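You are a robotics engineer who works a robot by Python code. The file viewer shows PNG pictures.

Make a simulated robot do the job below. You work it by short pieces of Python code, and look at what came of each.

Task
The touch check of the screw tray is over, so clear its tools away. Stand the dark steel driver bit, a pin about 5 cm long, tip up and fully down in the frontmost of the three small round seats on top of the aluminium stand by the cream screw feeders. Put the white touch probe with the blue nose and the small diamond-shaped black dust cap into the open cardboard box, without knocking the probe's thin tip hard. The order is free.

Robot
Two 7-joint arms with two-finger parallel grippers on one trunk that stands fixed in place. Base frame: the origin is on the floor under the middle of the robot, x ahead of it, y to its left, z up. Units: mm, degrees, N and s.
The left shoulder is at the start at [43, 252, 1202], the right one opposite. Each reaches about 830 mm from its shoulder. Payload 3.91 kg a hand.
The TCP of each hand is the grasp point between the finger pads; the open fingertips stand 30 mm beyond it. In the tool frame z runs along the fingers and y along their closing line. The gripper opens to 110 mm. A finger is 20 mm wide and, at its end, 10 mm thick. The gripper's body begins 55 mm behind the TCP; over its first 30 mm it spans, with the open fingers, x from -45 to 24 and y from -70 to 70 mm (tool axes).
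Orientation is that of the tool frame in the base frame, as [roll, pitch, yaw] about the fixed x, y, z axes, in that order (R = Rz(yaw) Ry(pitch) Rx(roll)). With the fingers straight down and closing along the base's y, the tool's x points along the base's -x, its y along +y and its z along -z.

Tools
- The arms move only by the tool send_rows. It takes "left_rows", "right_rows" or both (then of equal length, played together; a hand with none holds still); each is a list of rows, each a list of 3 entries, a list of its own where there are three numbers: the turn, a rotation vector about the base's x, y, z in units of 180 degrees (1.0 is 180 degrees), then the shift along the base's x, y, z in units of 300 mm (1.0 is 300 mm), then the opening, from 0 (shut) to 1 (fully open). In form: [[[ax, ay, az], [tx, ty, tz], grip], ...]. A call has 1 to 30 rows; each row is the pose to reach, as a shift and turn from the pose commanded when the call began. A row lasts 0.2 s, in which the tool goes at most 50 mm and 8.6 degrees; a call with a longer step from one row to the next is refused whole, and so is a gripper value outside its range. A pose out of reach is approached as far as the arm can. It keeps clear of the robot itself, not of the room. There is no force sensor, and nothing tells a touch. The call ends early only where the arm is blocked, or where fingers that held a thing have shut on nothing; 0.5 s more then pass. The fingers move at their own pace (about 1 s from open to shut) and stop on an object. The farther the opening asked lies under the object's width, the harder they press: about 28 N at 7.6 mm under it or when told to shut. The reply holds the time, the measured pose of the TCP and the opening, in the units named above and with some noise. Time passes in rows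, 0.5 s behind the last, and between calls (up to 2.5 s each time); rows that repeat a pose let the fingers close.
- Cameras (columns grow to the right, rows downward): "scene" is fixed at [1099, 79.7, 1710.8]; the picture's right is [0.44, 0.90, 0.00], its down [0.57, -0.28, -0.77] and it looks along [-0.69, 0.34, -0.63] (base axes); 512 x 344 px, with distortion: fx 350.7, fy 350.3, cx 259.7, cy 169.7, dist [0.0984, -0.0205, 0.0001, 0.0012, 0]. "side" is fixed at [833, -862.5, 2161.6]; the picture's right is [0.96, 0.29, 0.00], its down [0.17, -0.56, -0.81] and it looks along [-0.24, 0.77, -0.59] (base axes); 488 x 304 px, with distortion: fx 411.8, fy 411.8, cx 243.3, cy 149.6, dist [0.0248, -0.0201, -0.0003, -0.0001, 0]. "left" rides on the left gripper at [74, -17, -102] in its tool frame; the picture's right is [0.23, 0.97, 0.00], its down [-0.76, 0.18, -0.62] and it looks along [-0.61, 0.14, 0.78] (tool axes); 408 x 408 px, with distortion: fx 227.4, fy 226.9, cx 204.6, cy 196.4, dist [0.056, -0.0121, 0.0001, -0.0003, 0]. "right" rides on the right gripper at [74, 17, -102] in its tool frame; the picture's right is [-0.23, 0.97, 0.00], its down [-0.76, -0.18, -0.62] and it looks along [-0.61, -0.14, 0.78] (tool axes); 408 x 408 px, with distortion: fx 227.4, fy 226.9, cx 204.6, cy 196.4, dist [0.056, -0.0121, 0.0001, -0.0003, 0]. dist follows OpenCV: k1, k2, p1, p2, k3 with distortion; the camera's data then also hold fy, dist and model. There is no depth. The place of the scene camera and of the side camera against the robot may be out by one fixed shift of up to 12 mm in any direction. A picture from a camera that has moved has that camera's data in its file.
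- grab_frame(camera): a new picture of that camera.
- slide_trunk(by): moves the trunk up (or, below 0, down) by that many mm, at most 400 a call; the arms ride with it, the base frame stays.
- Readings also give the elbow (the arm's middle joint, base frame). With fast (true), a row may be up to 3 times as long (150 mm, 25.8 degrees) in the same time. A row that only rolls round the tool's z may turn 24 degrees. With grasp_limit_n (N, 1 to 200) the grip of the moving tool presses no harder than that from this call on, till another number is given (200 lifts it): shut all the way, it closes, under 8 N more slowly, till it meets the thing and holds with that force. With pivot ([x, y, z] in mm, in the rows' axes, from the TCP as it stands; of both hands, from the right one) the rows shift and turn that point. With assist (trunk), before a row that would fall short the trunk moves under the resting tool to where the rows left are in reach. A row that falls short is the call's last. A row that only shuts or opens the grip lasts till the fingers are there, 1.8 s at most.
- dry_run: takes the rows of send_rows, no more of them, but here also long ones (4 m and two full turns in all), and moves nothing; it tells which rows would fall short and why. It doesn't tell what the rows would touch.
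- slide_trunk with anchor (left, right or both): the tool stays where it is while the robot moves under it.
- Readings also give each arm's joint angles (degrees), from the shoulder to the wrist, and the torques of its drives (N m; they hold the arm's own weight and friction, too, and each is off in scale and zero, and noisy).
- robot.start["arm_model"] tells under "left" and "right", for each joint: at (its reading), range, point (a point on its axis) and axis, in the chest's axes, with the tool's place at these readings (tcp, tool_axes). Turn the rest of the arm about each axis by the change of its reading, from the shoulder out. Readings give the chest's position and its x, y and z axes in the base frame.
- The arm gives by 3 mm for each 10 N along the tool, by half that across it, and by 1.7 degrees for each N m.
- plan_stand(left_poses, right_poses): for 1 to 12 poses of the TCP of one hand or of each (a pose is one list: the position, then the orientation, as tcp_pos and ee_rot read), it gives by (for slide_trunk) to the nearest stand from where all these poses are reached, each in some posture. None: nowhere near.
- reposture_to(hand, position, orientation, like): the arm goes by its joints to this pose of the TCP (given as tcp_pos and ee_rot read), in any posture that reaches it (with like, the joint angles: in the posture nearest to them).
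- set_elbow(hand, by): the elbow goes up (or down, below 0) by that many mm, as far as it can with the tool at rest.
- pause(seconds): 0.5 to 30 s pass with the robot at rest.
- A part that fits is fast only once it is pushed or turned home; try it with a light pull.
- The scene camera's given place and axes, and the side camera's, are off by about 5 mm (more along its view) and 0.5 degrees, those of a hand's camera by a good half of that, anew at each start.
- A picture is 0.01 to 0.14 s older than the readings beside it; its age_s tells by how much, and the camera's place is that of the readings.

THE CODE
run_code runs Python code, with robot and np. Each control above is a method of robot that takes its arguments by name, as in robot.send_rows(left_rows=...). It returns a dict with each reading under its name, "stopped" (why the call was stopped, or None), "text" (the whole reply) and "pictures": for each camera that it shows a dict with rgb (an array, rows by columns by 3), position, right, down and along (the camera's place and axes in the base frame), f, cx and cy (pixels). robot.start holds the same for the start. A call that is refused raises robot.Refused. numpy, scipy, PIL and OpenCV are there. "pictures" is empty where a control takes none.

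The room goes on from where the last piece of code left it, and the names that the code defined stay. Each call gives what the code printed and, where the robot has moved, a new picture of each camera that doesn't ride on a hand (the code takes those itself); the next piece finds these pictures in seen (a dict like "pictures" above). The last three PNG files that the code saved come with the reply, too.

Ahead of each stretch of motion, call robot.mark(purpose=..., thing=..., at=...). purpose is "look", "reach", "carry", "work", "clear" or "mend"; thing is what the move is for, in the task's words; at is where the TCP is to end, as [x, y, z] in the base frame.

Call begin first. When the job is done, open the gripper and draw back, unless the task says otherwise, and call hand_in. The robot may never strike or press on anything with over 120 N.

Request:
begin()

```text
The code runs in /workdir/runs/start0.
time: 0.0
left_tcp_pos: [255.7, 348.0, 1318.8]
left_ee_rot: [-180.0, 0.0, -179.9]
left_width: 110.2
left_joint angles: [27.7, 120.2, 36.2, 117.0, -39.7, 109.3, -135.8]
left_joint torques: [4.93, 10.0, 5.13, -4.81, -0.04, 0.05, 0.03]
left_elbow: [41.7, 531.4, 1383.2]
right_tcp_pos: [295.6, 45.6, 1381.1]
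right_ee_rot: [179.9, 0.0, 180.0]
right_width: 109.9
right_joint angles: [157.5, 2.5, -79.8, 77.2, -43.2, 108.1, -92.7]
right_joint torques: [9.15, 7.06, 4.62, -3.51, 0.11, -0.13, -0.04]
right_elbow: [261.7, -234.3, 1453.8]
trunk travel left (down, up): [-459.0, 56.0]
chest position: [24.4, -0.2, 1208.1]
chest axes: [[0.9444, 0.0004, -0.3288], [-0.0004, 1.0, 0.0], [0.3288, 0.0001, 0.9444]]
at 0 s; pictures: scene, side
```

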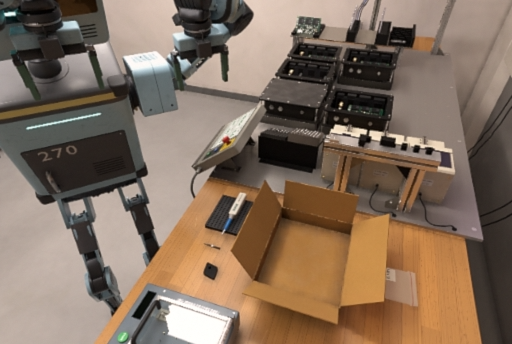

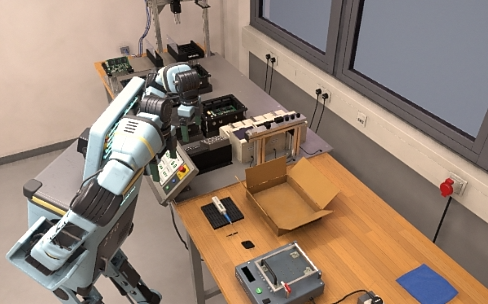

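```python
import cv2, json
from PIL import Image
print(robot.start.keys())
print(robot.start['text'])
print(robot.start['arm_model'])
def save(name, rgb, crop=None, s=3):
    a=np.array(rgb)
    if crop: a=a[crop[1]:crop[3],crop[0]:crop[2]]
    a=cv2.resize(a,None,fx=s,fy=s,interpolation=cv2.INTER_CUBIC)
    Image.fromarray(a).save(name)
P0=robot.start['pictures']
for k,v in P0.items():
    print(k,{a:b for a,b in v.items() if a!='rgb'})
save('scene.png',P0['scene']['rgb'],s=3)
save('side.png',P0['side']['rgb'],s=3)
```

```text
dict_keys(['stopped', 'text', 'time', 'left_tcp_pos', 'left_ee_rot', 'left_width', 'left_joint angles', 'left_joint torques', 'left_elbow', 'right_tcp_pos', 'right_ee_rot', 'right_width', 'right_joint angles', 'right_joint torques', 'right_elbow', 'trunk travel left (down, up)', 'chest position', 'chest axes', 'pictures', 'arm_model'])
time: 0.0
left_tcp_pos: [255.7, 348.0, 1318.8]
left_ee_rot: [-180.0, 0.0, -179.9]
left_width: 110.2
left_joint angles: [27.7, 120.2, 36.2, 117.0, -39.7, 109.3, -135.8]
left_joint torques: [4.93, 10.0, 5.13, -4.81, -0.04, 0.05, 0.03]
left_elbow: [41.7, 531.4, 1383.2]
right_tcp_pos: [295.6, 45.6, 1381.1]
right_ee_rot: [179.9, 0.0, 180.0]
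right_width: 109.9
right_joint angles: [157.5, 2.5, -79.8, 77.2, -43.2, 108.1, -92.7]
right_joint torques: [9.15, 7.06, 4.62, -3.51, 0.11, -0.13, -0.04]
right_elbow: [261.7, -234.3, 1453.8]
trunk travel left (down, up): [-459.0, 56.0]
chest position: [24.4, -0.2, 1208.1]
chest axes: [[0.9444, 0.0004, -0.3288], [-0.0004, 1.0, 0.0], [0.3288, 0.0001, 0.9444]]
{'left': {'at': [27.65, 120.16, 36.24, 116.98, -39.7, 109.31, -135.84], 'range': [[-66.0, 170.0], [-23.0, 147.0], [-147.0, 147.0], [2.0, 144.0], [-164.0, 164.0], [-115.0, 115.0], [-172.0, 172.0]], 'point': [[20.0, 182.0, 0.0], [20.0, 252.0, 0.0], [-3.3, 338.3, 44.4], [-43.3, 530.8, 172.9], [9.2, 485.3, 248.7], [120.1, 348.1, 360.5], [138.2, 348.1, 308.5]], 'axis': [[0.0, -1.0, 0.0], [0.8858, 0.0, 0.4641], [0.2332, -0.8646, -0.445], [0.8473, 0.4052, -0.3433], [-0.531, 0.657, -0.5352], [0.6575, 0.7179, 0.2289], [-0.3289, 0.0002, 0.9444]], 'slides': [False, False, False, False, False, False, False], 'tcp': [182.6, 348.1, 181.0], 'tool_axes': [[-0.9444, -0.0006, -0.3289], [-0.0005, 1.0, -0.0004], [0.3289, -0.0002, -0.9444]]}, 'right': {'at': [157.45, 2.52, -79.76, 77.19, -43.16, 108.11, -92.75], 'range': [[-66.0, 170.0], [-23.0, 147.0], [-147.0, 147.0], [2.0, 144.0], [-164.0, 164.0], [-115.0, 115.0], [-172.0, 172.0]], 'point': [[20.0, -182.0, 0.0], [20.0, -252.0, 0.0], [58.3, -256.4, 92.1], [143.1, -237.2, 310.3], [149.5, -151.7, 367.1], [137.1, 46.5, 431.9], [155.3, 46.6, 379.9]], 'axis': [[0.0, -1.0, 0.0], [0.9236, 0.0, -0.3835], [0.3831, -0.044, 0.9227], [-0.9118, -0.1777, 0.3701], [-0.059, 0.9489, 0.3101], [-0.9431, 0.0489, -0.329], [0.3295, 0.0015, -0.9442]], 'slides': [False, False, False, False, False, False, False], 'tcp': [199.7, 46.8, 252.5], 'tool_axes': [[-0.9442, 0.001, -0.3295], [0.0004, 1.0, 0.0017], [0.3295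, 0.0015, -0.9442]]}}
scene {'position': array([1099. ,   79.7, 1710.8]), 'right': array([0.4433, 0.8964, 0.    ]), 'down': array([ 0.5671, -0.2805, -0.7744]), 'along': array([-0.6942,  0.3433, -0.6327]), 'f': 350.7, 'cx': 259.7, 'cy': 169.7, 'fy': 350.3, 'dist': array([ 0.0984, -0.0205,  0.0001,  0.0012,  0.    ]), 'model': 'radial', 'age_s': 0.103}
right {'position': array([ 222.7,   64.4, 1484.1]), 'right': array([0.2281, 0.9736, 0.0011]), 'down': array([ 0.7616, -0.1791,  0.6228]), 'along': array([ 0.6066, -0.1412, -0.7824]), 'f': 227.4, 'cx': 204.6, 'cy': 196.4, 'fy': 226.9, 'dist': array([ 0.056 , -0.0121,  0.0001, -0.0003,  0.    ]), 'model': 'radial', 'age_s': 0.041}
left {'position': array([ 181.5,  329.8, 1422.1]), 'right': array([-2.285e-01,  9.735e-01, -2.000e-04]), 'down': array([0.7624, 0.1791, 0.6218]), 'along': array([ 0.6054,  0.142 , -0.7831]), 'f': 227.4, 'cx': 204.6, 'cy': 196.4, 'fy': 226.9, 'dist': array([ 0.056 , -0.0121,  0.0001, -0.0003,  0.    ]), 'model': 'radial', 'age_s': 0.012}
side {'position': array([ 833. , -862.5, 2161.6]), 'right': array([0.956 , 0.2934, 0.    ]), 'down': array([ 0.1727, -0.5629, -0.8083]), 'along': array([-0.2371,  0.7727, -0.5888]), 'f': 411.8, 'cx': 243.3, 'cy': 149.6, 'fy': 411.8, 'dist': array([ 0.0248, -0.0201, -0.0003, -0.0001,  0.    ]), 'model': 'radial', 'age_s': 0.1}
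at 0 s; pictures: scene.png, side.png
```

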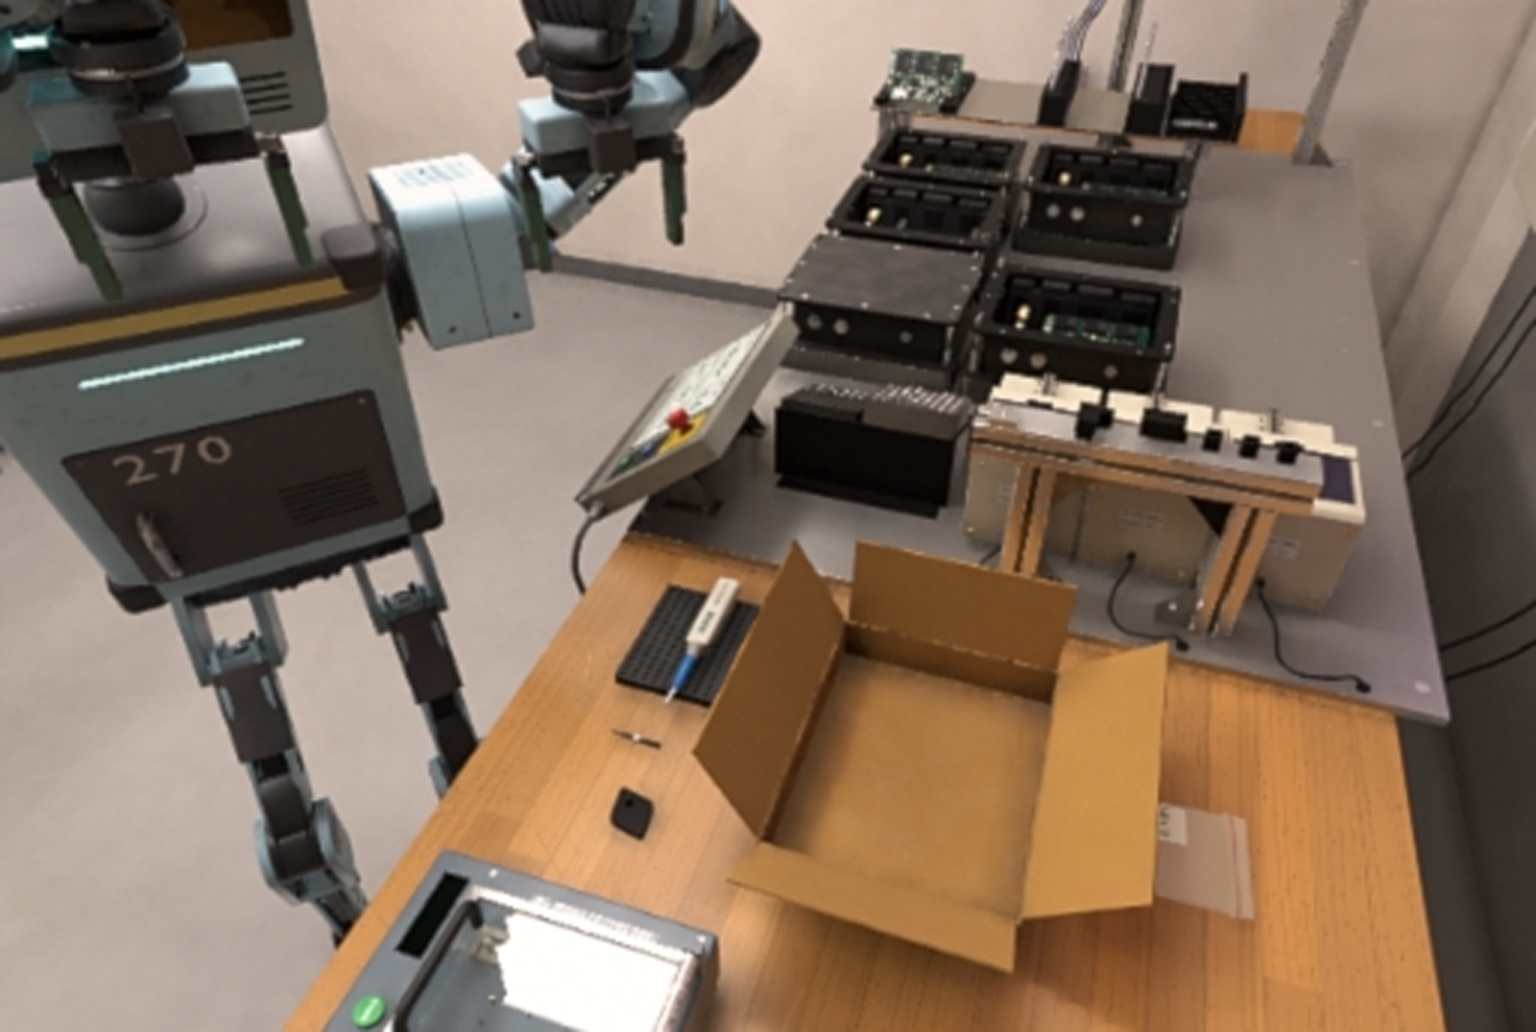

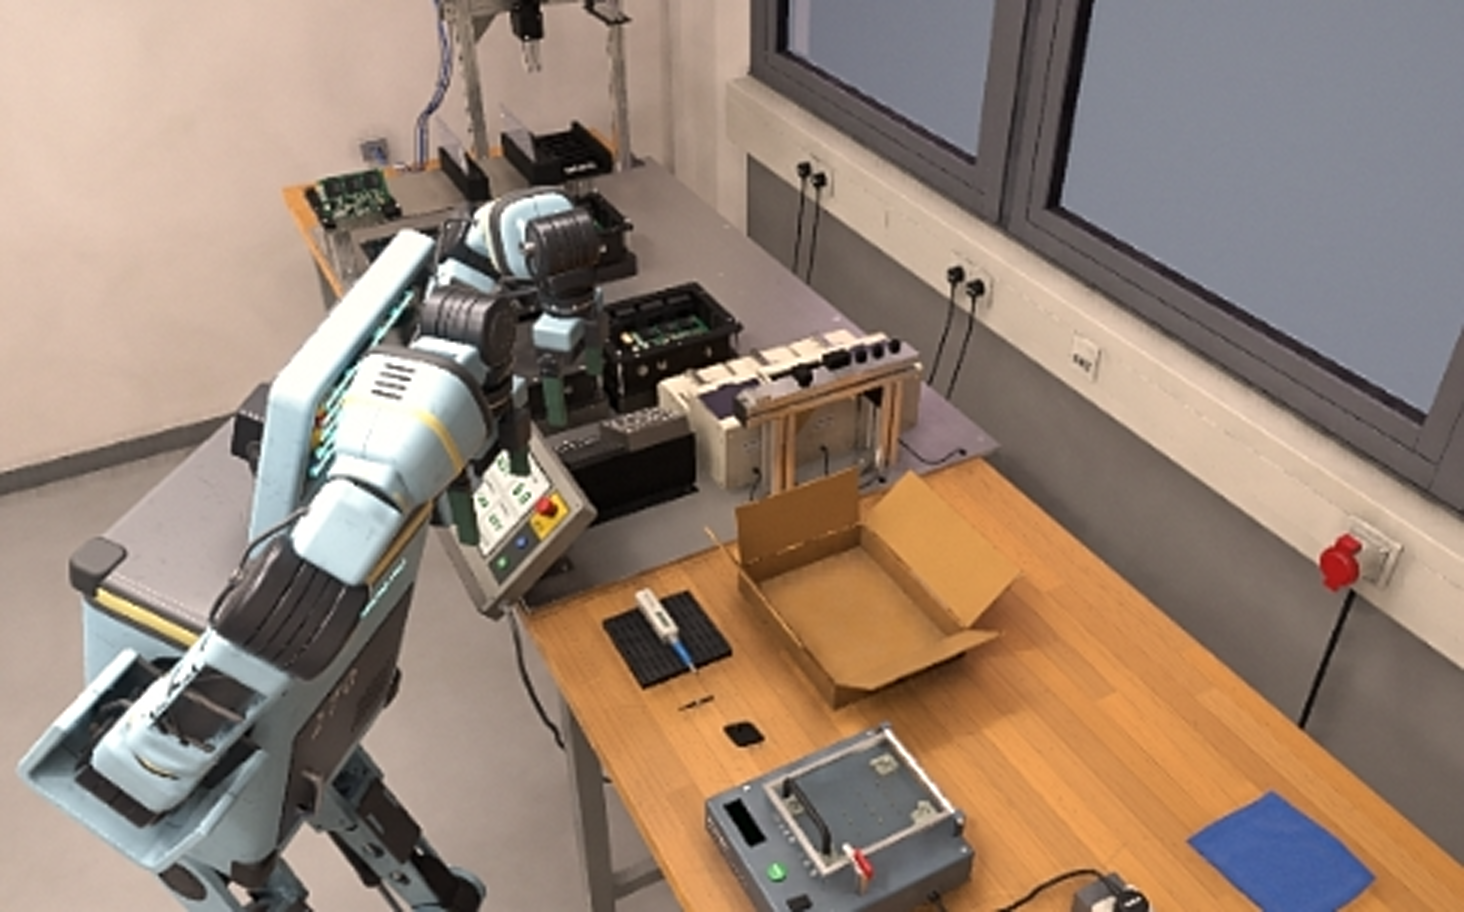

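```python
save('l.png',P0['left']['rgb'],s=3)
save('r.png',P0['right']['rgb'],s=3)
```

```text
at 0 s; pictures: l.png, r.png
```

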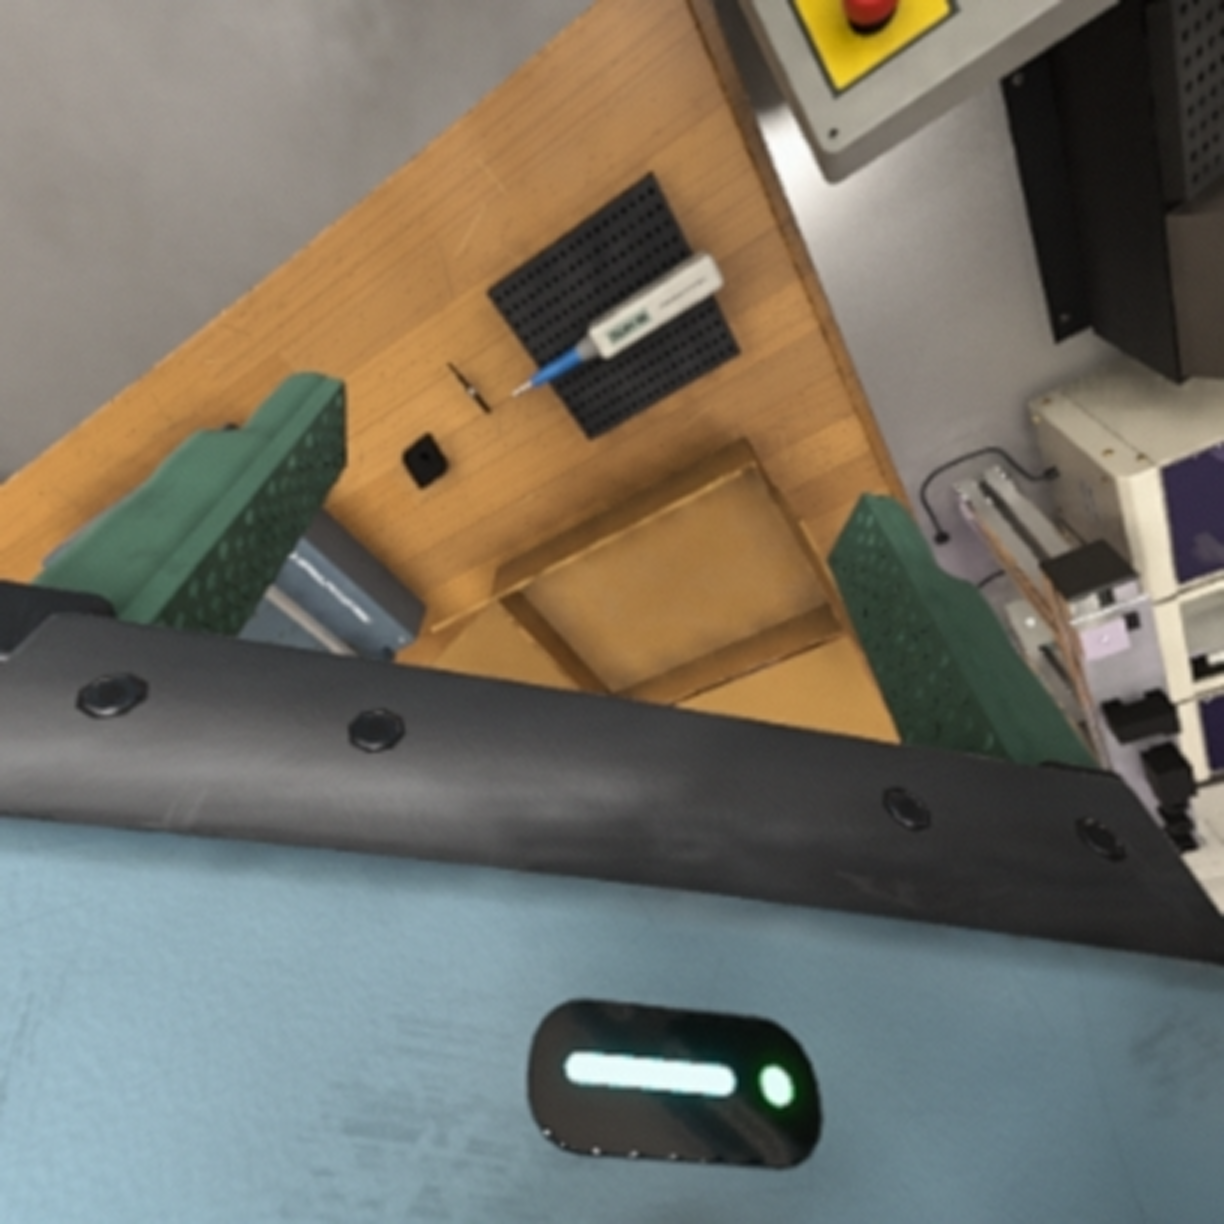

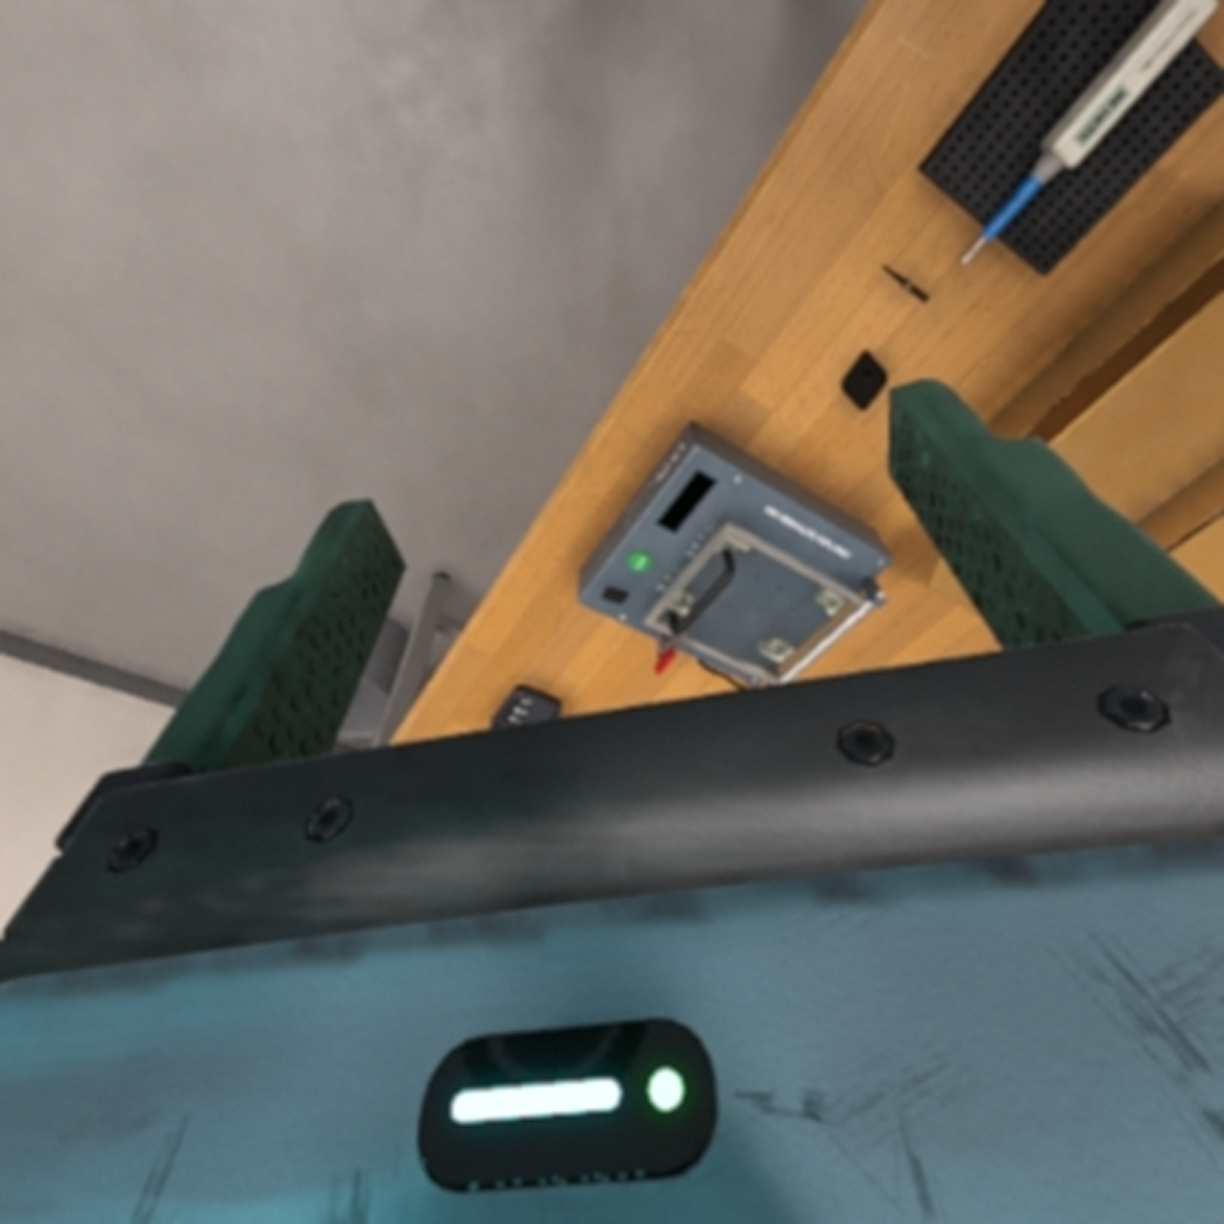

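```python
from scipy.spatial.transform import Rotation as Rot
from scipy.optimize import least_squares
np.set_printoptions(precision=2,suppress=True,linewidth=150)
def Kof(c): return np.array([[c['f'],0,c['cx']],[0,c.get('fy',c['f']),c['cy']],[0,0,1.]])
def Rof(c): return np.array([c['right'],c['down'],c['along']])
def ray(c,uv):
    p=cv2.undistortPoints(np.array([[uv]],float),Kof(c),np.array(c['dist'],float))[0,0]
    d=Rof(c).T@np.array([p[0],p[1],1]); return np.array(c['position'],float),d/np.linalg.norm(d)
def proj(c,X):
    X=np.atleast_2d(np.array(X,float)); Y=(X-c['position'])@Rof(c).T
    return cv2.projectPoints(Y,np.zeros(3),np.zeros(3),Kof(c),np.array(c['dist'],float))[0][:,0].squeeze()
def tri(obs):
    A=np.zeros((3,3));b=np.zeros(3)
    for c,uv in obs:
        o,d=ray(c,uv);M=np.eye(3)-np.outer(d,d);A+=M;b+=M@o
    X=np.linalg.solve(A,b)
    return X,[np.round(proj(c,X)-uv,1) for c,uv in obs]
def onz(c,uv,z):
    o,d=ray(c,uv);return o+d*(z-o[2])/d[2]
def zoom(c,crop,s=8,grid=10,gamma=1.0):
    rgb=c['rgb'] if isinstance(c,dict) else c
    a=np.array(rgb)[crop[1]:crop[3],crop[0]:crop[2]]
    if gamma!=1: a=(255*(a/255.)**gamma)
    a=cv2.resize(a.astype(np.float32),None,fx=s,fy=s,interpolation=cv2.INTER_CUBIC).clip(0,255).astype(np.uint8).copy()
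    if grid:
        for x in range((crop[0]+grid-1)//grid*grid,crop[2],grid):
            X=int((x-crop[0]+.5)*s);cv2.line(a,(X,0),(X,8),(0,255,255),1);cv2.putText(a,str(x),(X-12,20),0,.4,(0,255,255),1)
            for y in range((crop[1]+grid-1)//grid*grid,crop[3],grid):
                cv2.circle(a,(X,int((y-crop[1]+.5)*s)),1,(0,255,255),-1)
        for y in range((crop[1]+grid-1)//grid*grid,crop[3],grid):
            Y=int((y-crop[1]+.5)*s);cv2.line(a,(0,Y),(8,Y),(0,255,255),1);cv2.putText(a,str(y),(10,Y+4),0,.4,(0,255,255),1)
    return a
def sv(n,a): Image.fromarray(a).save(n)
def avg(cam,n=6):
    fr=[robot.grab_frame(camera=cam)['pictures'][cam] for i in range(n)]
    c=dict(fr[0]); c['rgb']=np.mean([f['rgb'].astype(float) for f in fr],0)
    for k in ['position','right','down','along']: c[k]=np.mean([f[k] for f in fr],0)
    return c
S0=avg('scene');D0=avg('side');L0=avg('left');R0=avg('right')
sv('a.png',zoom(S0,(315,110,465,220),s=9))
sv('b.png',zoom(D0,(210,95,320,175),s=12))
sv('c.png',zoom(S0,(185,180,275,290),s=10))
```

```text
at 0 s; pictures: a.png, b.png, c.png
```

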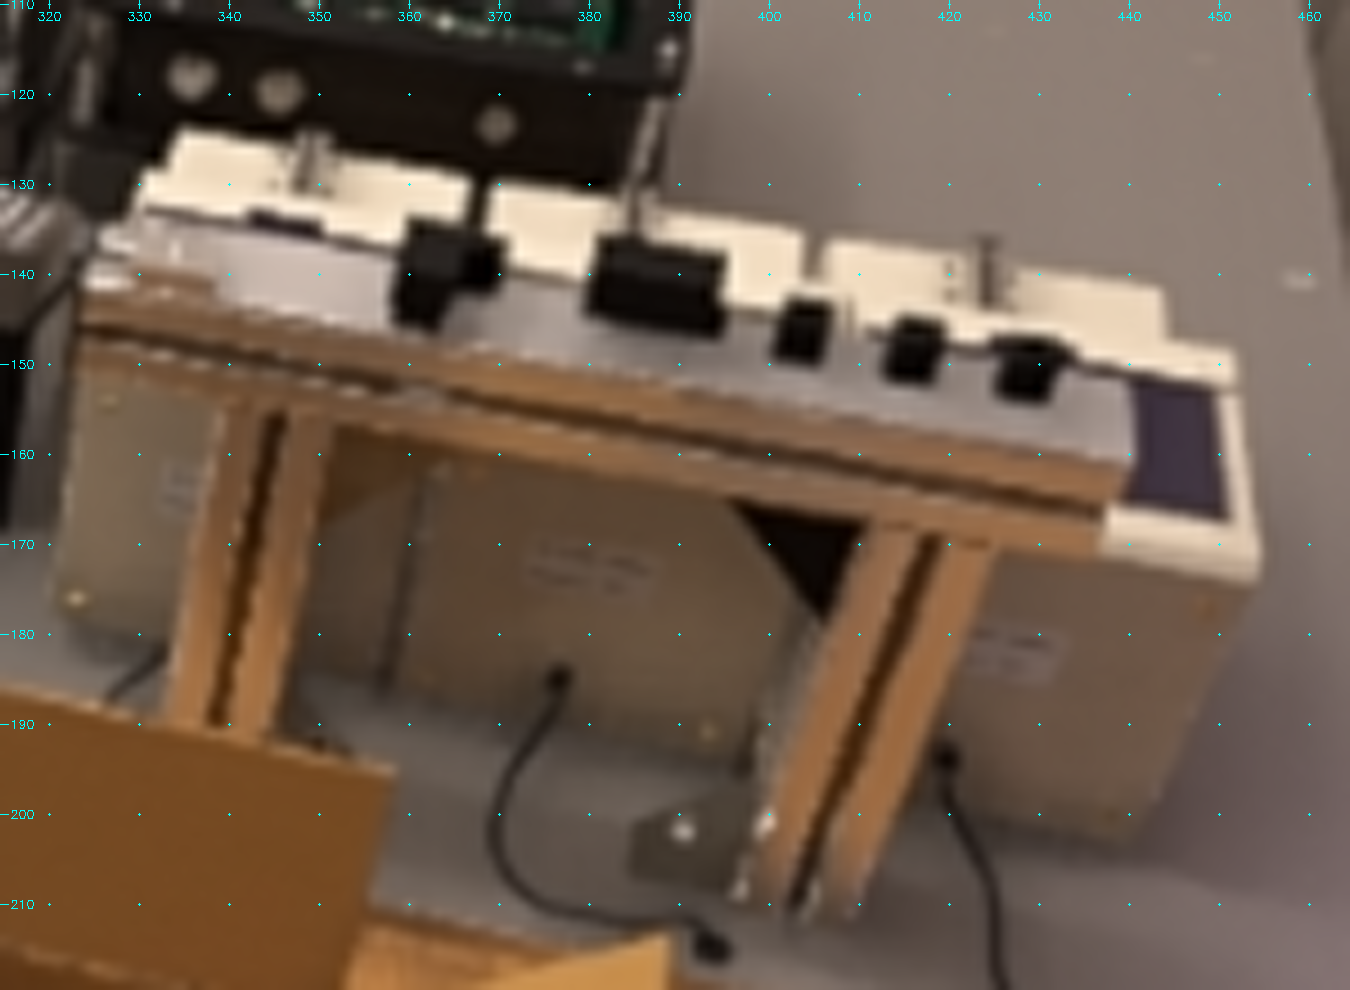

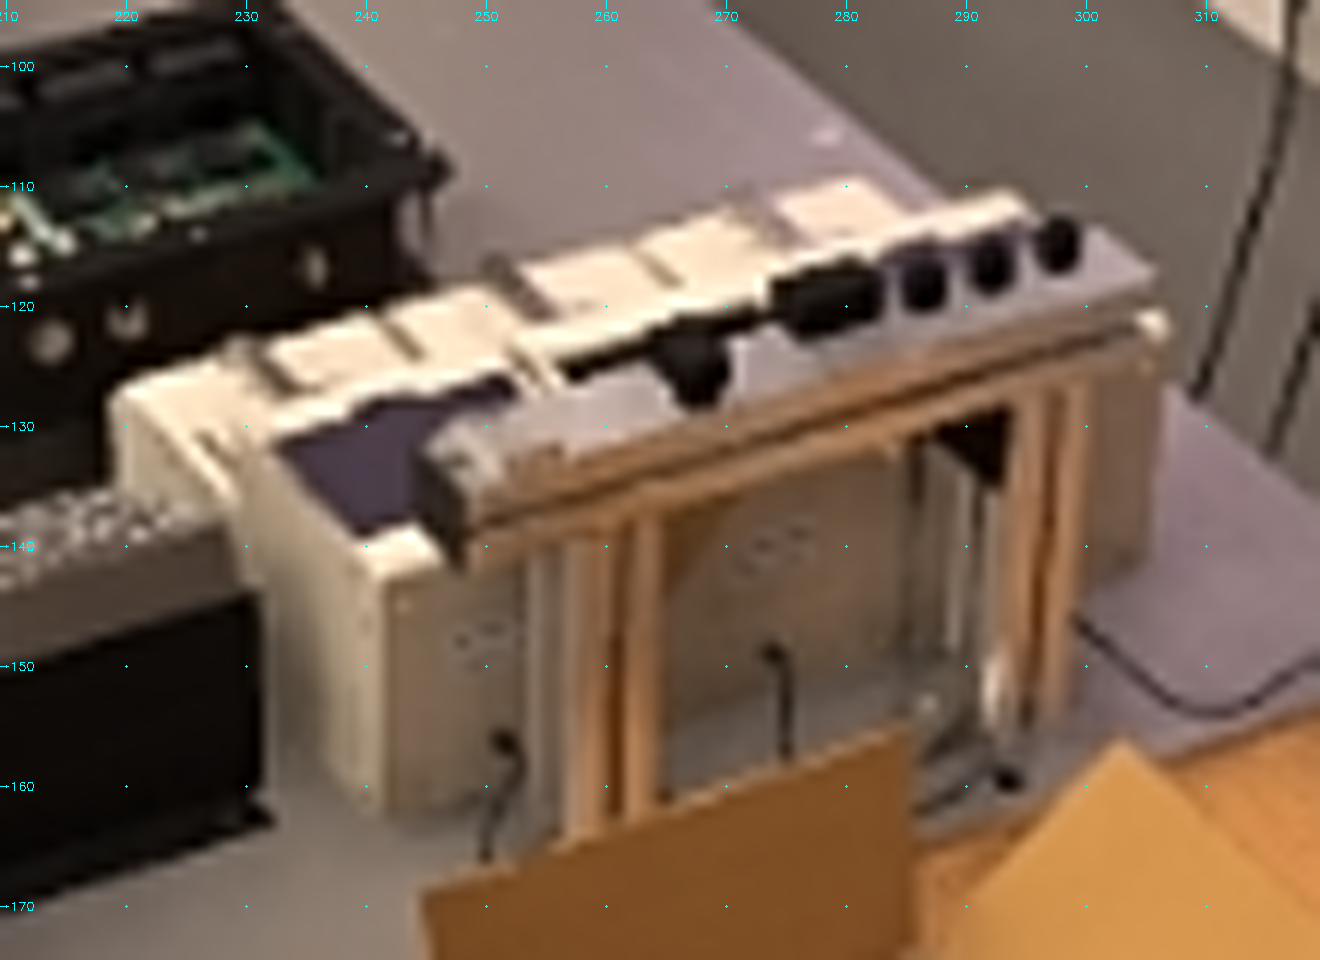

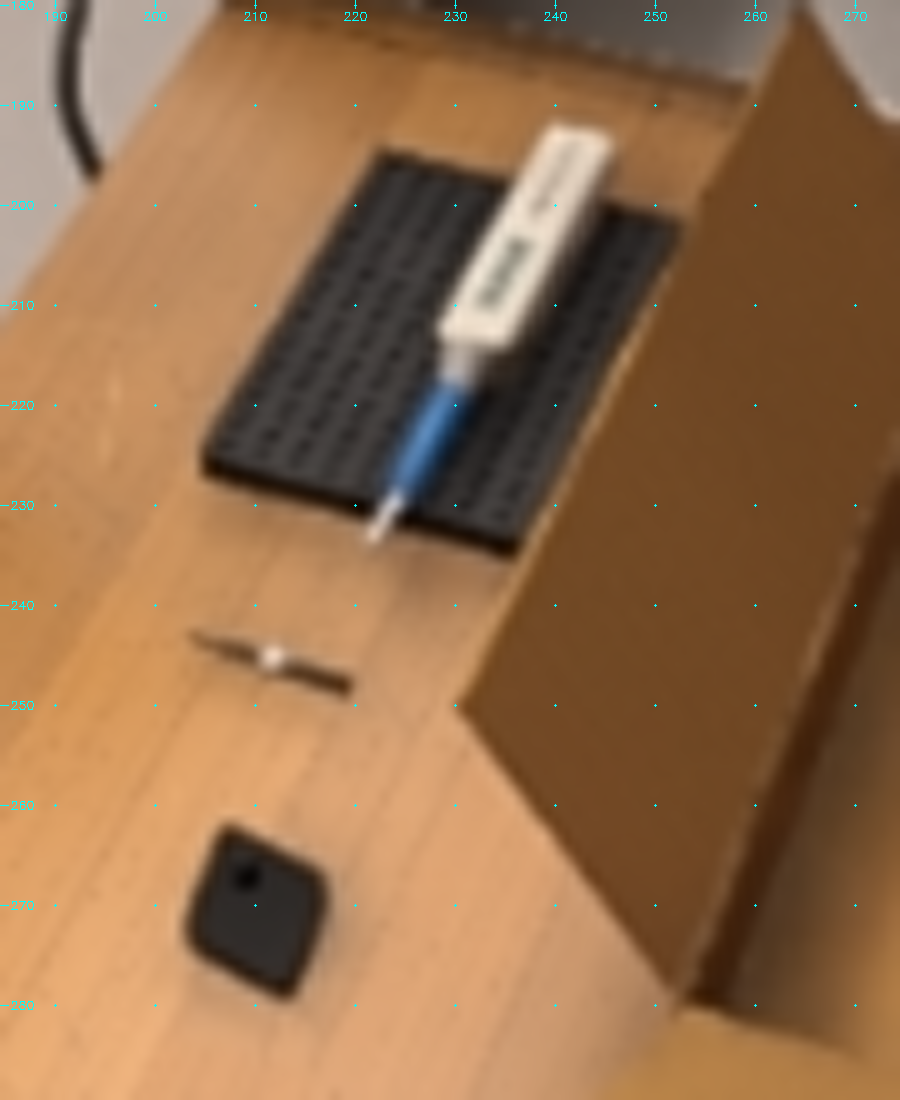

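```python
sv('a.png',zoom(L0,(125,50,260,175),s=8))
sv('b.png',zoom(R0,(270,0,408,145),s=8))
sv('c.png',zoom(D0,(190,150,345,260),s=8))
```

```text
at 0 s; pictures: a.png, b.png, c.png
```

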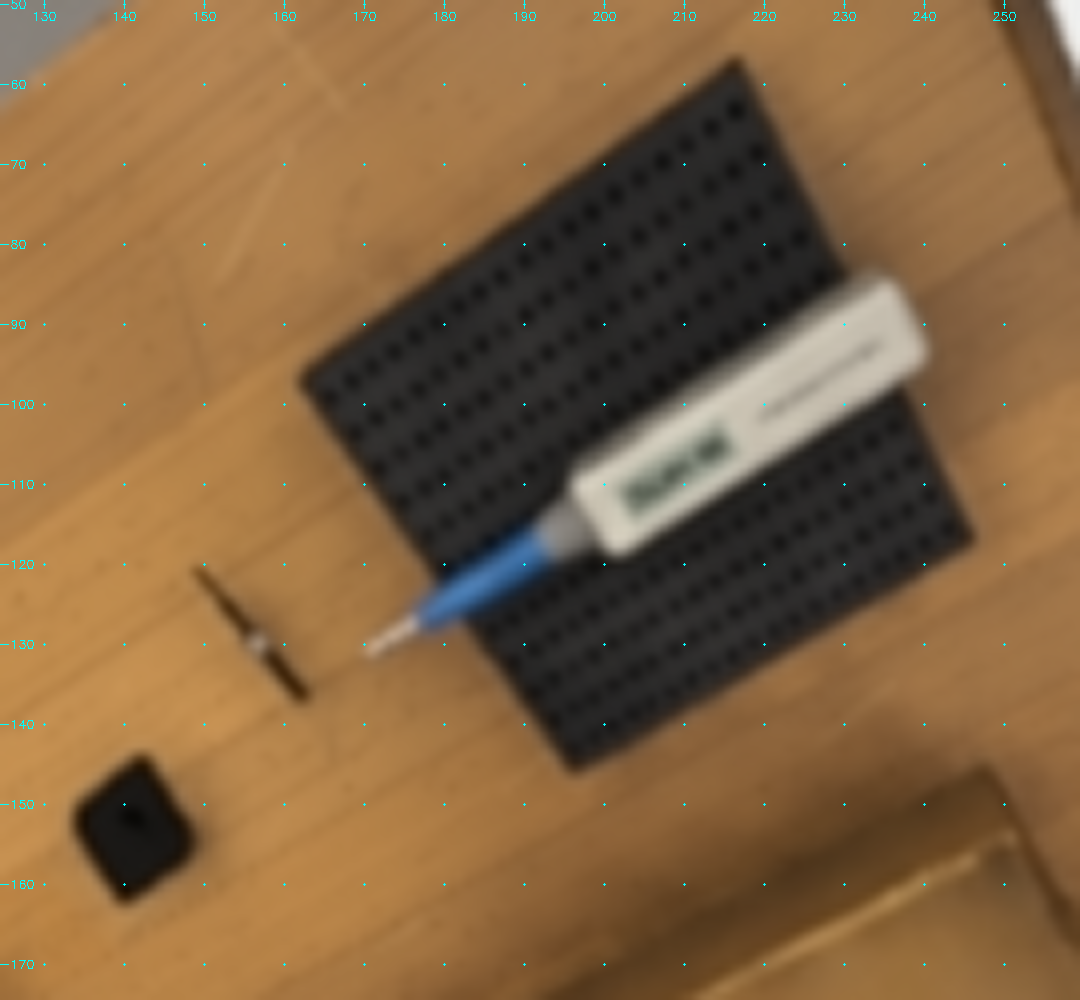

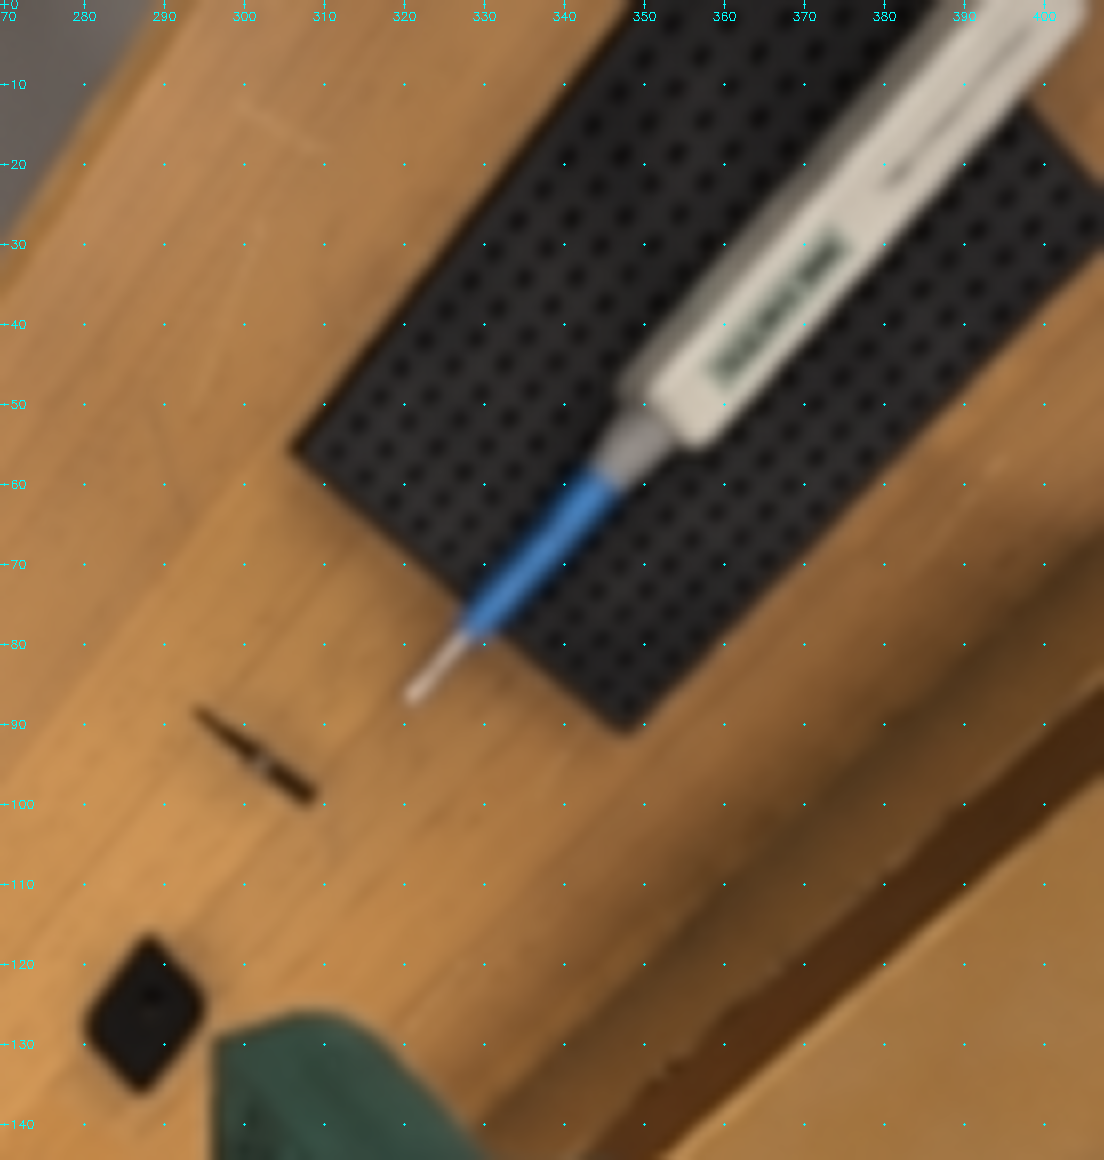

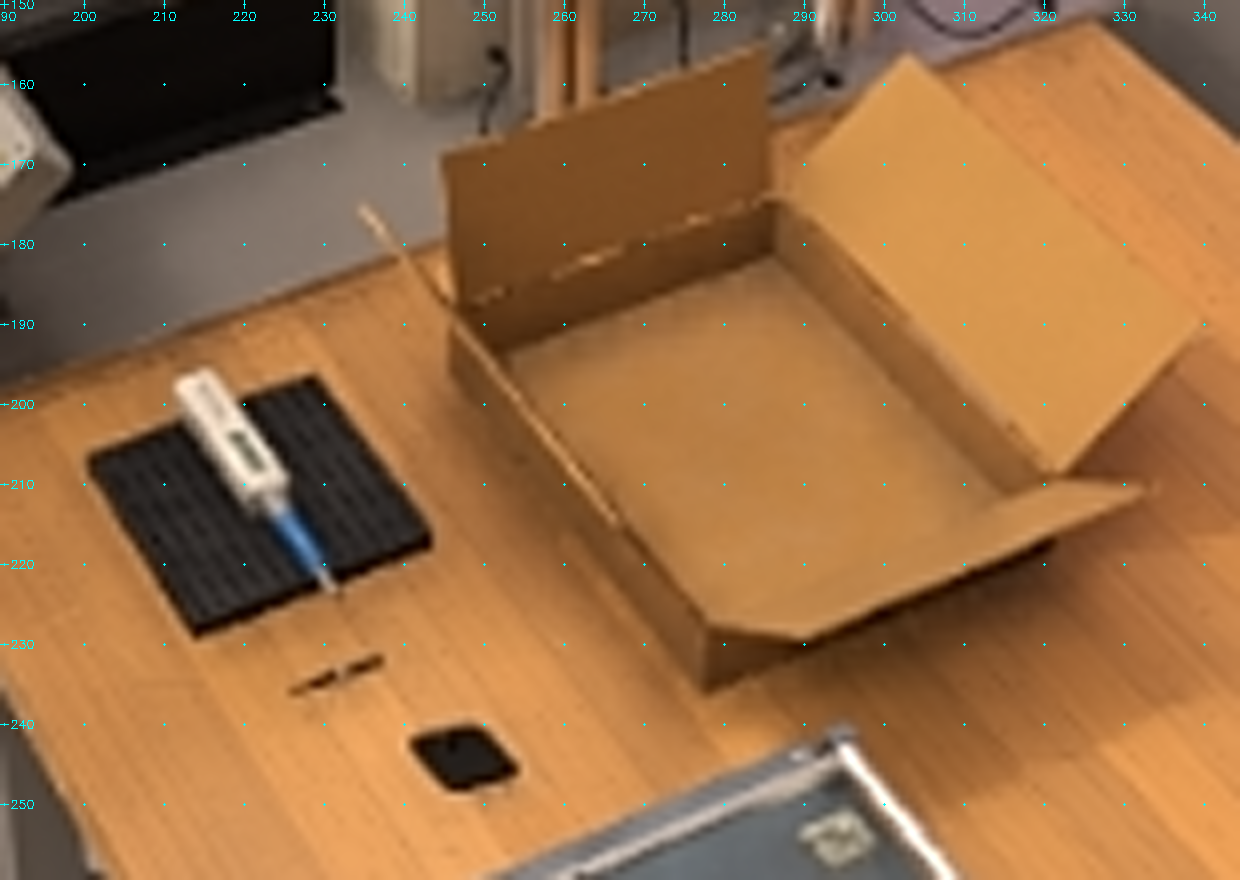

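```python
cams={'S':S0,'D':D0,'L':L0,'R':R0}
obs={
'bit_tip':dict(S=(203.4,243),D=(225.6,236),L=(148.7,120.5),R=(293.6,88.2)),
'bit_end':dict(S=(219.7,248.4),D=(237.5,231.9),L=(162.7,137),R=(308.7,99.6)),
'bit_mid':dict(S=(211.7,245.4),D=(232,233.6),L=(156.4,129.8),R=(302.2,94.8)),
'cap':dict(S=(210.2,270.5),D=(247.5,244.2),L=(141.2,153.2),R=(287.6,126.3)),
'caphole':dict(S=(209.3,267.1),D=(246,242.5),L=(141,151.8),R=(288.5,124)),
'ptip':dict(S=(221.7,233.7),D=(231.3,223.2),L=(170.4,131.3),R=(320.6,87.1)),
'pblue0':dict(S=(224.6,229),D=(229.6,220.7),L=(176.5,127.4),R=(327.8,78.7)),
'pblue1':dict(S=(229.8,218),D=(224.9,213.5),L=(192.5,117.3),R=(345.3,59)),
'plcd':dict(S=(234.8,206.9),D=(220.2,205.9),L=(209.2,108.4),R=(366.8,38)),
'pbackc':dict(S=(242.5,192.4),D=(213.6,196.1),L=(238.3,89)),
'tray1':dict(S=(204.5,225),D=(213.7,227.8),L=(161.8,97),R=(306.3,55.5)),
'tray2':dict(S=(222.5,194.2),D=(200.2,206.7),L=(217,56.7)),
'tray3':dict(S=(236,233.7),D=(243.7,216.7),L=(196.3,146.5),R=(347.6,91.8)),
'tray4':dict(D=(229,196),L=(246.4,117)),
'flapA1':dict(S=(264.6,179.6),D=(234.6,175),L=(250.8,153.8)),
'flapA2':dict(S=(230.4,250.2),D=(267,215.3),L=(143,210.5)),
'seat1':dict(S=(403.8,146.3),D=(286.4,117.7)),
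'seat2':dict(S=(416,148.4),D=(292,116.3)),
'seat3':dict(S=(428.5,150.8),D=(297.6,114.8)),
'standc':dict(S=(440.3,161.2),D=(305.8,117.2)),
'flapB1':dict(S=(285,180.2),D=(244.6,168.8)),
'flapB2':dict(S=(358.6,195),D=(285.3,155)),
'flapC1':dict(S=(389,213.4),D=(303,156)),
'flapC2':dict(S=(383.4,301),D=(339.8,189.5)),
'flapD1':dict(S=(337.4,323.3),D=(333.7,210.3)),
'flapD2':dict(S=(242,293.2),D=(290,229.3)),
'boxAB':dict(S=(282,207.3),D=(246,188)),
'boxBC':dict(S=(352.5,224),D=(286.5,173.7)),
'boxCD':dict(S=(340,306),D=(321.5,209)),
'boxDA':dict(S=(253,279.7),D=(277.7,227.5)),
'plug':dict(S=(393.6,214.6),D=(293.3,159.3)),
}
for k,o in obs.items():
    print(k,*tri([(cams[c],uv) for c,uv in o.items()]))
def adj(c,p):
    c=dict(c);R=Rot.from_rotvec(np.radians(p[3:6])).as_matrix()
    c['position']=c['position']+p[:3]
    for k in ['right','down','along']: c[k]=R@c[k]
    return c
names=list(obs)
X0=np.array([tri([(cams[c],uv) for c,uv in obs[k].items()])[0] for k in names])
def unpack(x):
    sh=x[24:27];cc={}
    for i,k in enumerate('SDLR'):
        p=x[6*i:6*i+6].copy()
        if k in 'SD': p[:3]+=sh
        cc[k]=adj(cams[k],p)
    return cc,x[27:].reshape(-1,3)
def res(x):
    cc,X=unpack(x);r=[]
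    for k,Xk in zip(names,X):
        for c,uv in obs[k].items(): r+=list((proj(cc[c],Xk)-uv)/0.4)
    for i,k in enumerate('SDLR'):
        s=1 if k in 'SD' else .55
        r+=list(x[6*i:6*i+3]/(3.5*s))+list(x[6*i+3:6*i+6]/(.35*s))
    r+=list(x[24:27]/5)
    return np.array(r)
sol=least_squares(res,np.r_[np.zeros(27),X0.ravel()],loss='soft_l1')
CC,X=unpack(sol.x);print(sol.x[:24].reshape(4,6),sol.x[24:27])
PT=dict(zip(names,X))
for k in names: print(k,PT[k],[np.round(proj(CC[c],PT[k])-uv,1) for c,uv in obs[k].items()])
```

```text
bit_tip [414.46 239.3  865.12] [array([3.2, 0.1]), array([-0.8, -0.9]), array([-1.5,  0.9]), array([-3.3, -0.4])]
bit_end [452.36 277.52 861.5 ] [array([3.4, 0. ]), array([-1.2, -0.8]), array([-1.4,  1.4]), array([-3.5, -0.5])]
bit_mid [434.72 259.53 865.27] [array([3.6, 0.1]), array([-1., -1.]), array([-1.7,  1.2]), array([-3.6, -0.6])]
cap [512.08 225.98 861.16] [array([3.6, 0.1]), array([-1.1, -0.8]), array([-1.3,  1. ]), array([-3. , -0.3])]
caphole [504.42 226.8  867.08] [array([3.7, 0. ]), array([-1.4, -0.6]), array([-1.1,  1.1]), array([-3.1,  0.1])]
ptip [420.93 296.02 885.26] [array([ 2.8, -0. ]), array([-0.8, -0.8]), array([-1.5,  1.1]), array([-3.1, -0.6])]
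pblue0 [407.63 310.04 884.23] [array([2.6, 0.3]), array([-1. , -1.1]), array([-1.1,  1. ]), array([-3.6, -0. ])]
pblue1 [374.73 341.93 886.71] [array([2.8, 0.2]), array([-1.1, -1. ]), array([-1.6,  1.2]), array([-3.5, -0.3])]
plcd [343.37 373.43 895.06] [array([ 2.9, -0.1]), array([-0.8, -1.1]), array([-2.1,  1.1]), array([-4.2, -0.5])]
pbackc [290.4  422.95 892.16] [array([2.3, 0.5]), array([-1.5, -0.5]), array([-3. ,  0.6])]
tray1 [351.32 264.97 868.6 ] [array([3. , 0.3]), array([-1., -1.]), array([-1.7,  0.8]), array([-3.3,  0.1])]
tray2 [246.96 364.98 869.09] [array([2.2, 0.9]), array([-1.5, -0.8]), array([-3. ,  0.5])]
tray3 [447.86 352.67 884.56] [array([ 9.2, -0.2]), array([-3.1, -2. ]), array([-6.7,  0.5]), array([-6.1,  0.1])]
tray4 [351.41 476.02 858.54] [array([-0.3,  0.2]), array([0.2, 0.6])]
flapA1 [ 377.75  464.28 1003.6 ] [array([3.2, 0.1]), array([-1.7, -0.3]), array([-4. ,  0.3])]
flapA2 [ 580.6   263.22 1006.95] [array([2.8, 0.5]), array([-0.9, -0.2]), array([-2.3, -0.1])]
seat1 [ 534.22  819.7  1116.22] [array([ 0. , -0.1]), array([0. , 0.1])]
seat2 [ 557.01  842.18 1115.6 ] [array([-0. ,  0.1]), array([ 0., -0.])]
seat3 [ 580.2   864.63 1115.05] [array([-0.,  0.]), array([ 0., -0.])]
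standc [ 620.7   868.8  1105.46] [array([ 0.1, -0.2]), array([0. , 0.1])]
flapB1 [ 420.92  499.39 1020.76] [array([-0.1,  0.2]), array([-0. , -0.1])]
flapB2 [ 570.8   651.78 1022.24] [array([-0.2,  0.6]), array([-0.1, -0.4])]
flapC1 [646.84 698.65 998.9 ] [array([-0.1,  0.4]), array([-0.1, -0.3])]
flapC2 [ 839.35  505.7  1001.1 ] [array([-0. , -0.4]), array([0.1, 0.2])]
flapD1 [829.81 395.71 980.34] [array([-0. , -0.3]), array([0.1, 0.1])]
flapD2 [681.41 241.12 982.85] [array([-0. ,  0.4]), array([-0.1, -0.2])]
boxAB [431.19 487.95 920.33] [array([-0. ,  0.2]), array([-0. , -0.1])]
boxBC [585.44 639.5  922.92] [array([-0.1,  0.4]), array([-0.1, -0.2])]
boxCD [778.36 450.72 922.61] [array([-0. ,  0.2]), array([-0.1, -0.1])]
boxDA [623.39 295.54 919.48] [array([-0.1,  0.4]), array([-0.1, -0.2])]
plug [587.4  802.99 889.69] [array([-0.1,  0.4]), array([-0.1, -0.2])]
[[-2.5   5.65  0.29  0.14 -0.24 -0.01]
 [ 0.86 -1.09  0.41  0.04  0.37 -0.12]
 [ 2.02  0.03 -0.16  0.06 -0.14 -0.03]
 [-1.22 -0.64 -0.06 -0.09  0.18 -0.01]] [-2.8   6.43  1.49]
bit_tip [412.47 243.85 870.  ] [array([-0.1,  0. ]), array([ 0.4, -0.1]), array([-0. , -0.1]), array([ 0., -0.])]
bit_end [449.87 281.7  866.18] [array([ 0.1, -0.1]), array([-0.1,  0. ]), array([0.1, 0.3]), array([-0.3, -0.1])]
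bit_mid [432.37 264.02 870.02] [array([ 0.3, -0. ]), array([ 0.1, -0.2]), array([-0.1,  0.2]), array([-0.3, -0.3])]
cap [509.06 230.46 865.88] [array([0.1, 0. ]), array([-0.1, -0.1]), array([0.1, 0.1]), array([-0.1,  0. ])]
caphole [501.26 231.19 871.69] [array([ 0.1, -0.1]), array([-0.4,  0.1]), array([ 0.2, -0. ]), array([-0.2,  0.3])]
ptip [419.11 299.88 889.69] [array([-0.5,  0. ]), array([0.3, 0.2]), array([-0. ,  0.1]), array([ 0.2, -0.2])]
pblue0 [405.38 313.88 889.26] [array([-0.7,  0.1]), array([ 0. , -0.2]), array([ 0.5, -0.1]), array([-0. ,  0.3])]
pblue1 [372.94 345.63 891.11] [array([-0.4,  0.2]), array([-0.1,  0. ]), array([0.1, 0.1]), array([0.2, 0. ])]
plcd [342.18 377.49 899.21] [array([ 0., -0.]), array([ 0.3, -0. ]), array([-0.1,  0. ]), array([-0. , -0.1])]
pbackc [290.05 428.25 898.51] [array([ 0.1, -0. ]), array([-0.2,  0.1]), array([-0. ,  0.1])]
tray1 [349.49 269.34 873.4 ] [array([-0.1,  0.1]), array([ 0.1, -0. ]), array([-0. , -0.5]), array([0.2, 0.3])]
tray2 [247.14 370.78 876.44] [array([-0.1,  0.2]), array([-0. , -0.3]), array([-0., -0.])]
tray3 [447.52 364.62 884.22] [array([8.8, 0.4]), array([-1.1, -1.5]), array([-2.,  0.]), array([ 0. , -0.2])]
tray4 [348.5  471.07 876.65] [array([-0.2,  0.1]), array([0.1, 0.1])]
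flapA1 [ 376.65  470.54 1008.1 ] [array([ 1.2, -0.2]), array([-0.6,  0.2]), array([-0.2,  0. ])]
flapA2 [ 577.85  269.75 1012.42] [array([-0.1,  0. ]), array([ 0.2, -0.1]), array([ 0. , -0.1])]
seat1 [ 526.68  839.64 1112.29] [array([ 0. , -0.1]), array([0. , 0.2])]
seat2 [ 549.56  862.55 1111.87] [array([-0.,  0.]), array([-0., -0.])]
seat3 [ 572.94  885.22 1111.3 ] [array([-0.,  0.]), array([-0., -0.])]
standc [ 613.68  889.66 1101.15] [array([ 0., -0.]), array([0. , 0.1])]
flapB1 [ 411.34  517.96 1014.58] [array([ 0. , -0.1]), array([0.1, 0.2])]
flapB2 [ 562.2   672.49 1016.5 ] [array([-0. ,  0.2]), array([-0.1, -0.4])]
flapC1 [638.63 720.68 991.89] [array([-0. ,  0.2]), array([-0.1, -0.3])]
flapC2 [833.15 526.62 990.46] [array([ 0. , -0.2]), array([0.2, 0.3])]
flapD1 [823.52 414.68 969.89] [array([ 0. , -0.2]), array([0.2, 0.3])]
flapD2 [673.46 257.44 974.76] [array([ 0. , -0.1]), array([0.1, 0.1])]
boxAB [420.96 507.35 912.01] [array([ 0. , -0.2]), array([0.1, 0.3])]
boxBC [576.3  661.43 914.11] [array([-0. ,  0.1]), array([-0. , -0.1])]
boxCD [771.06 470.89 911.81] [array([ 0., -0.]), array([0.1, 0.1])]
boxDA [614.71 312.88 910.44] [array([ 0. , -0.1]), array([0.1, 0.1])]
plug [578.07 827.81 880.1 ] [array([-0. ,  0.1]), array([-0.1, -0.2])]
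at 0 s; pictures: none, as the robot has not moved
```

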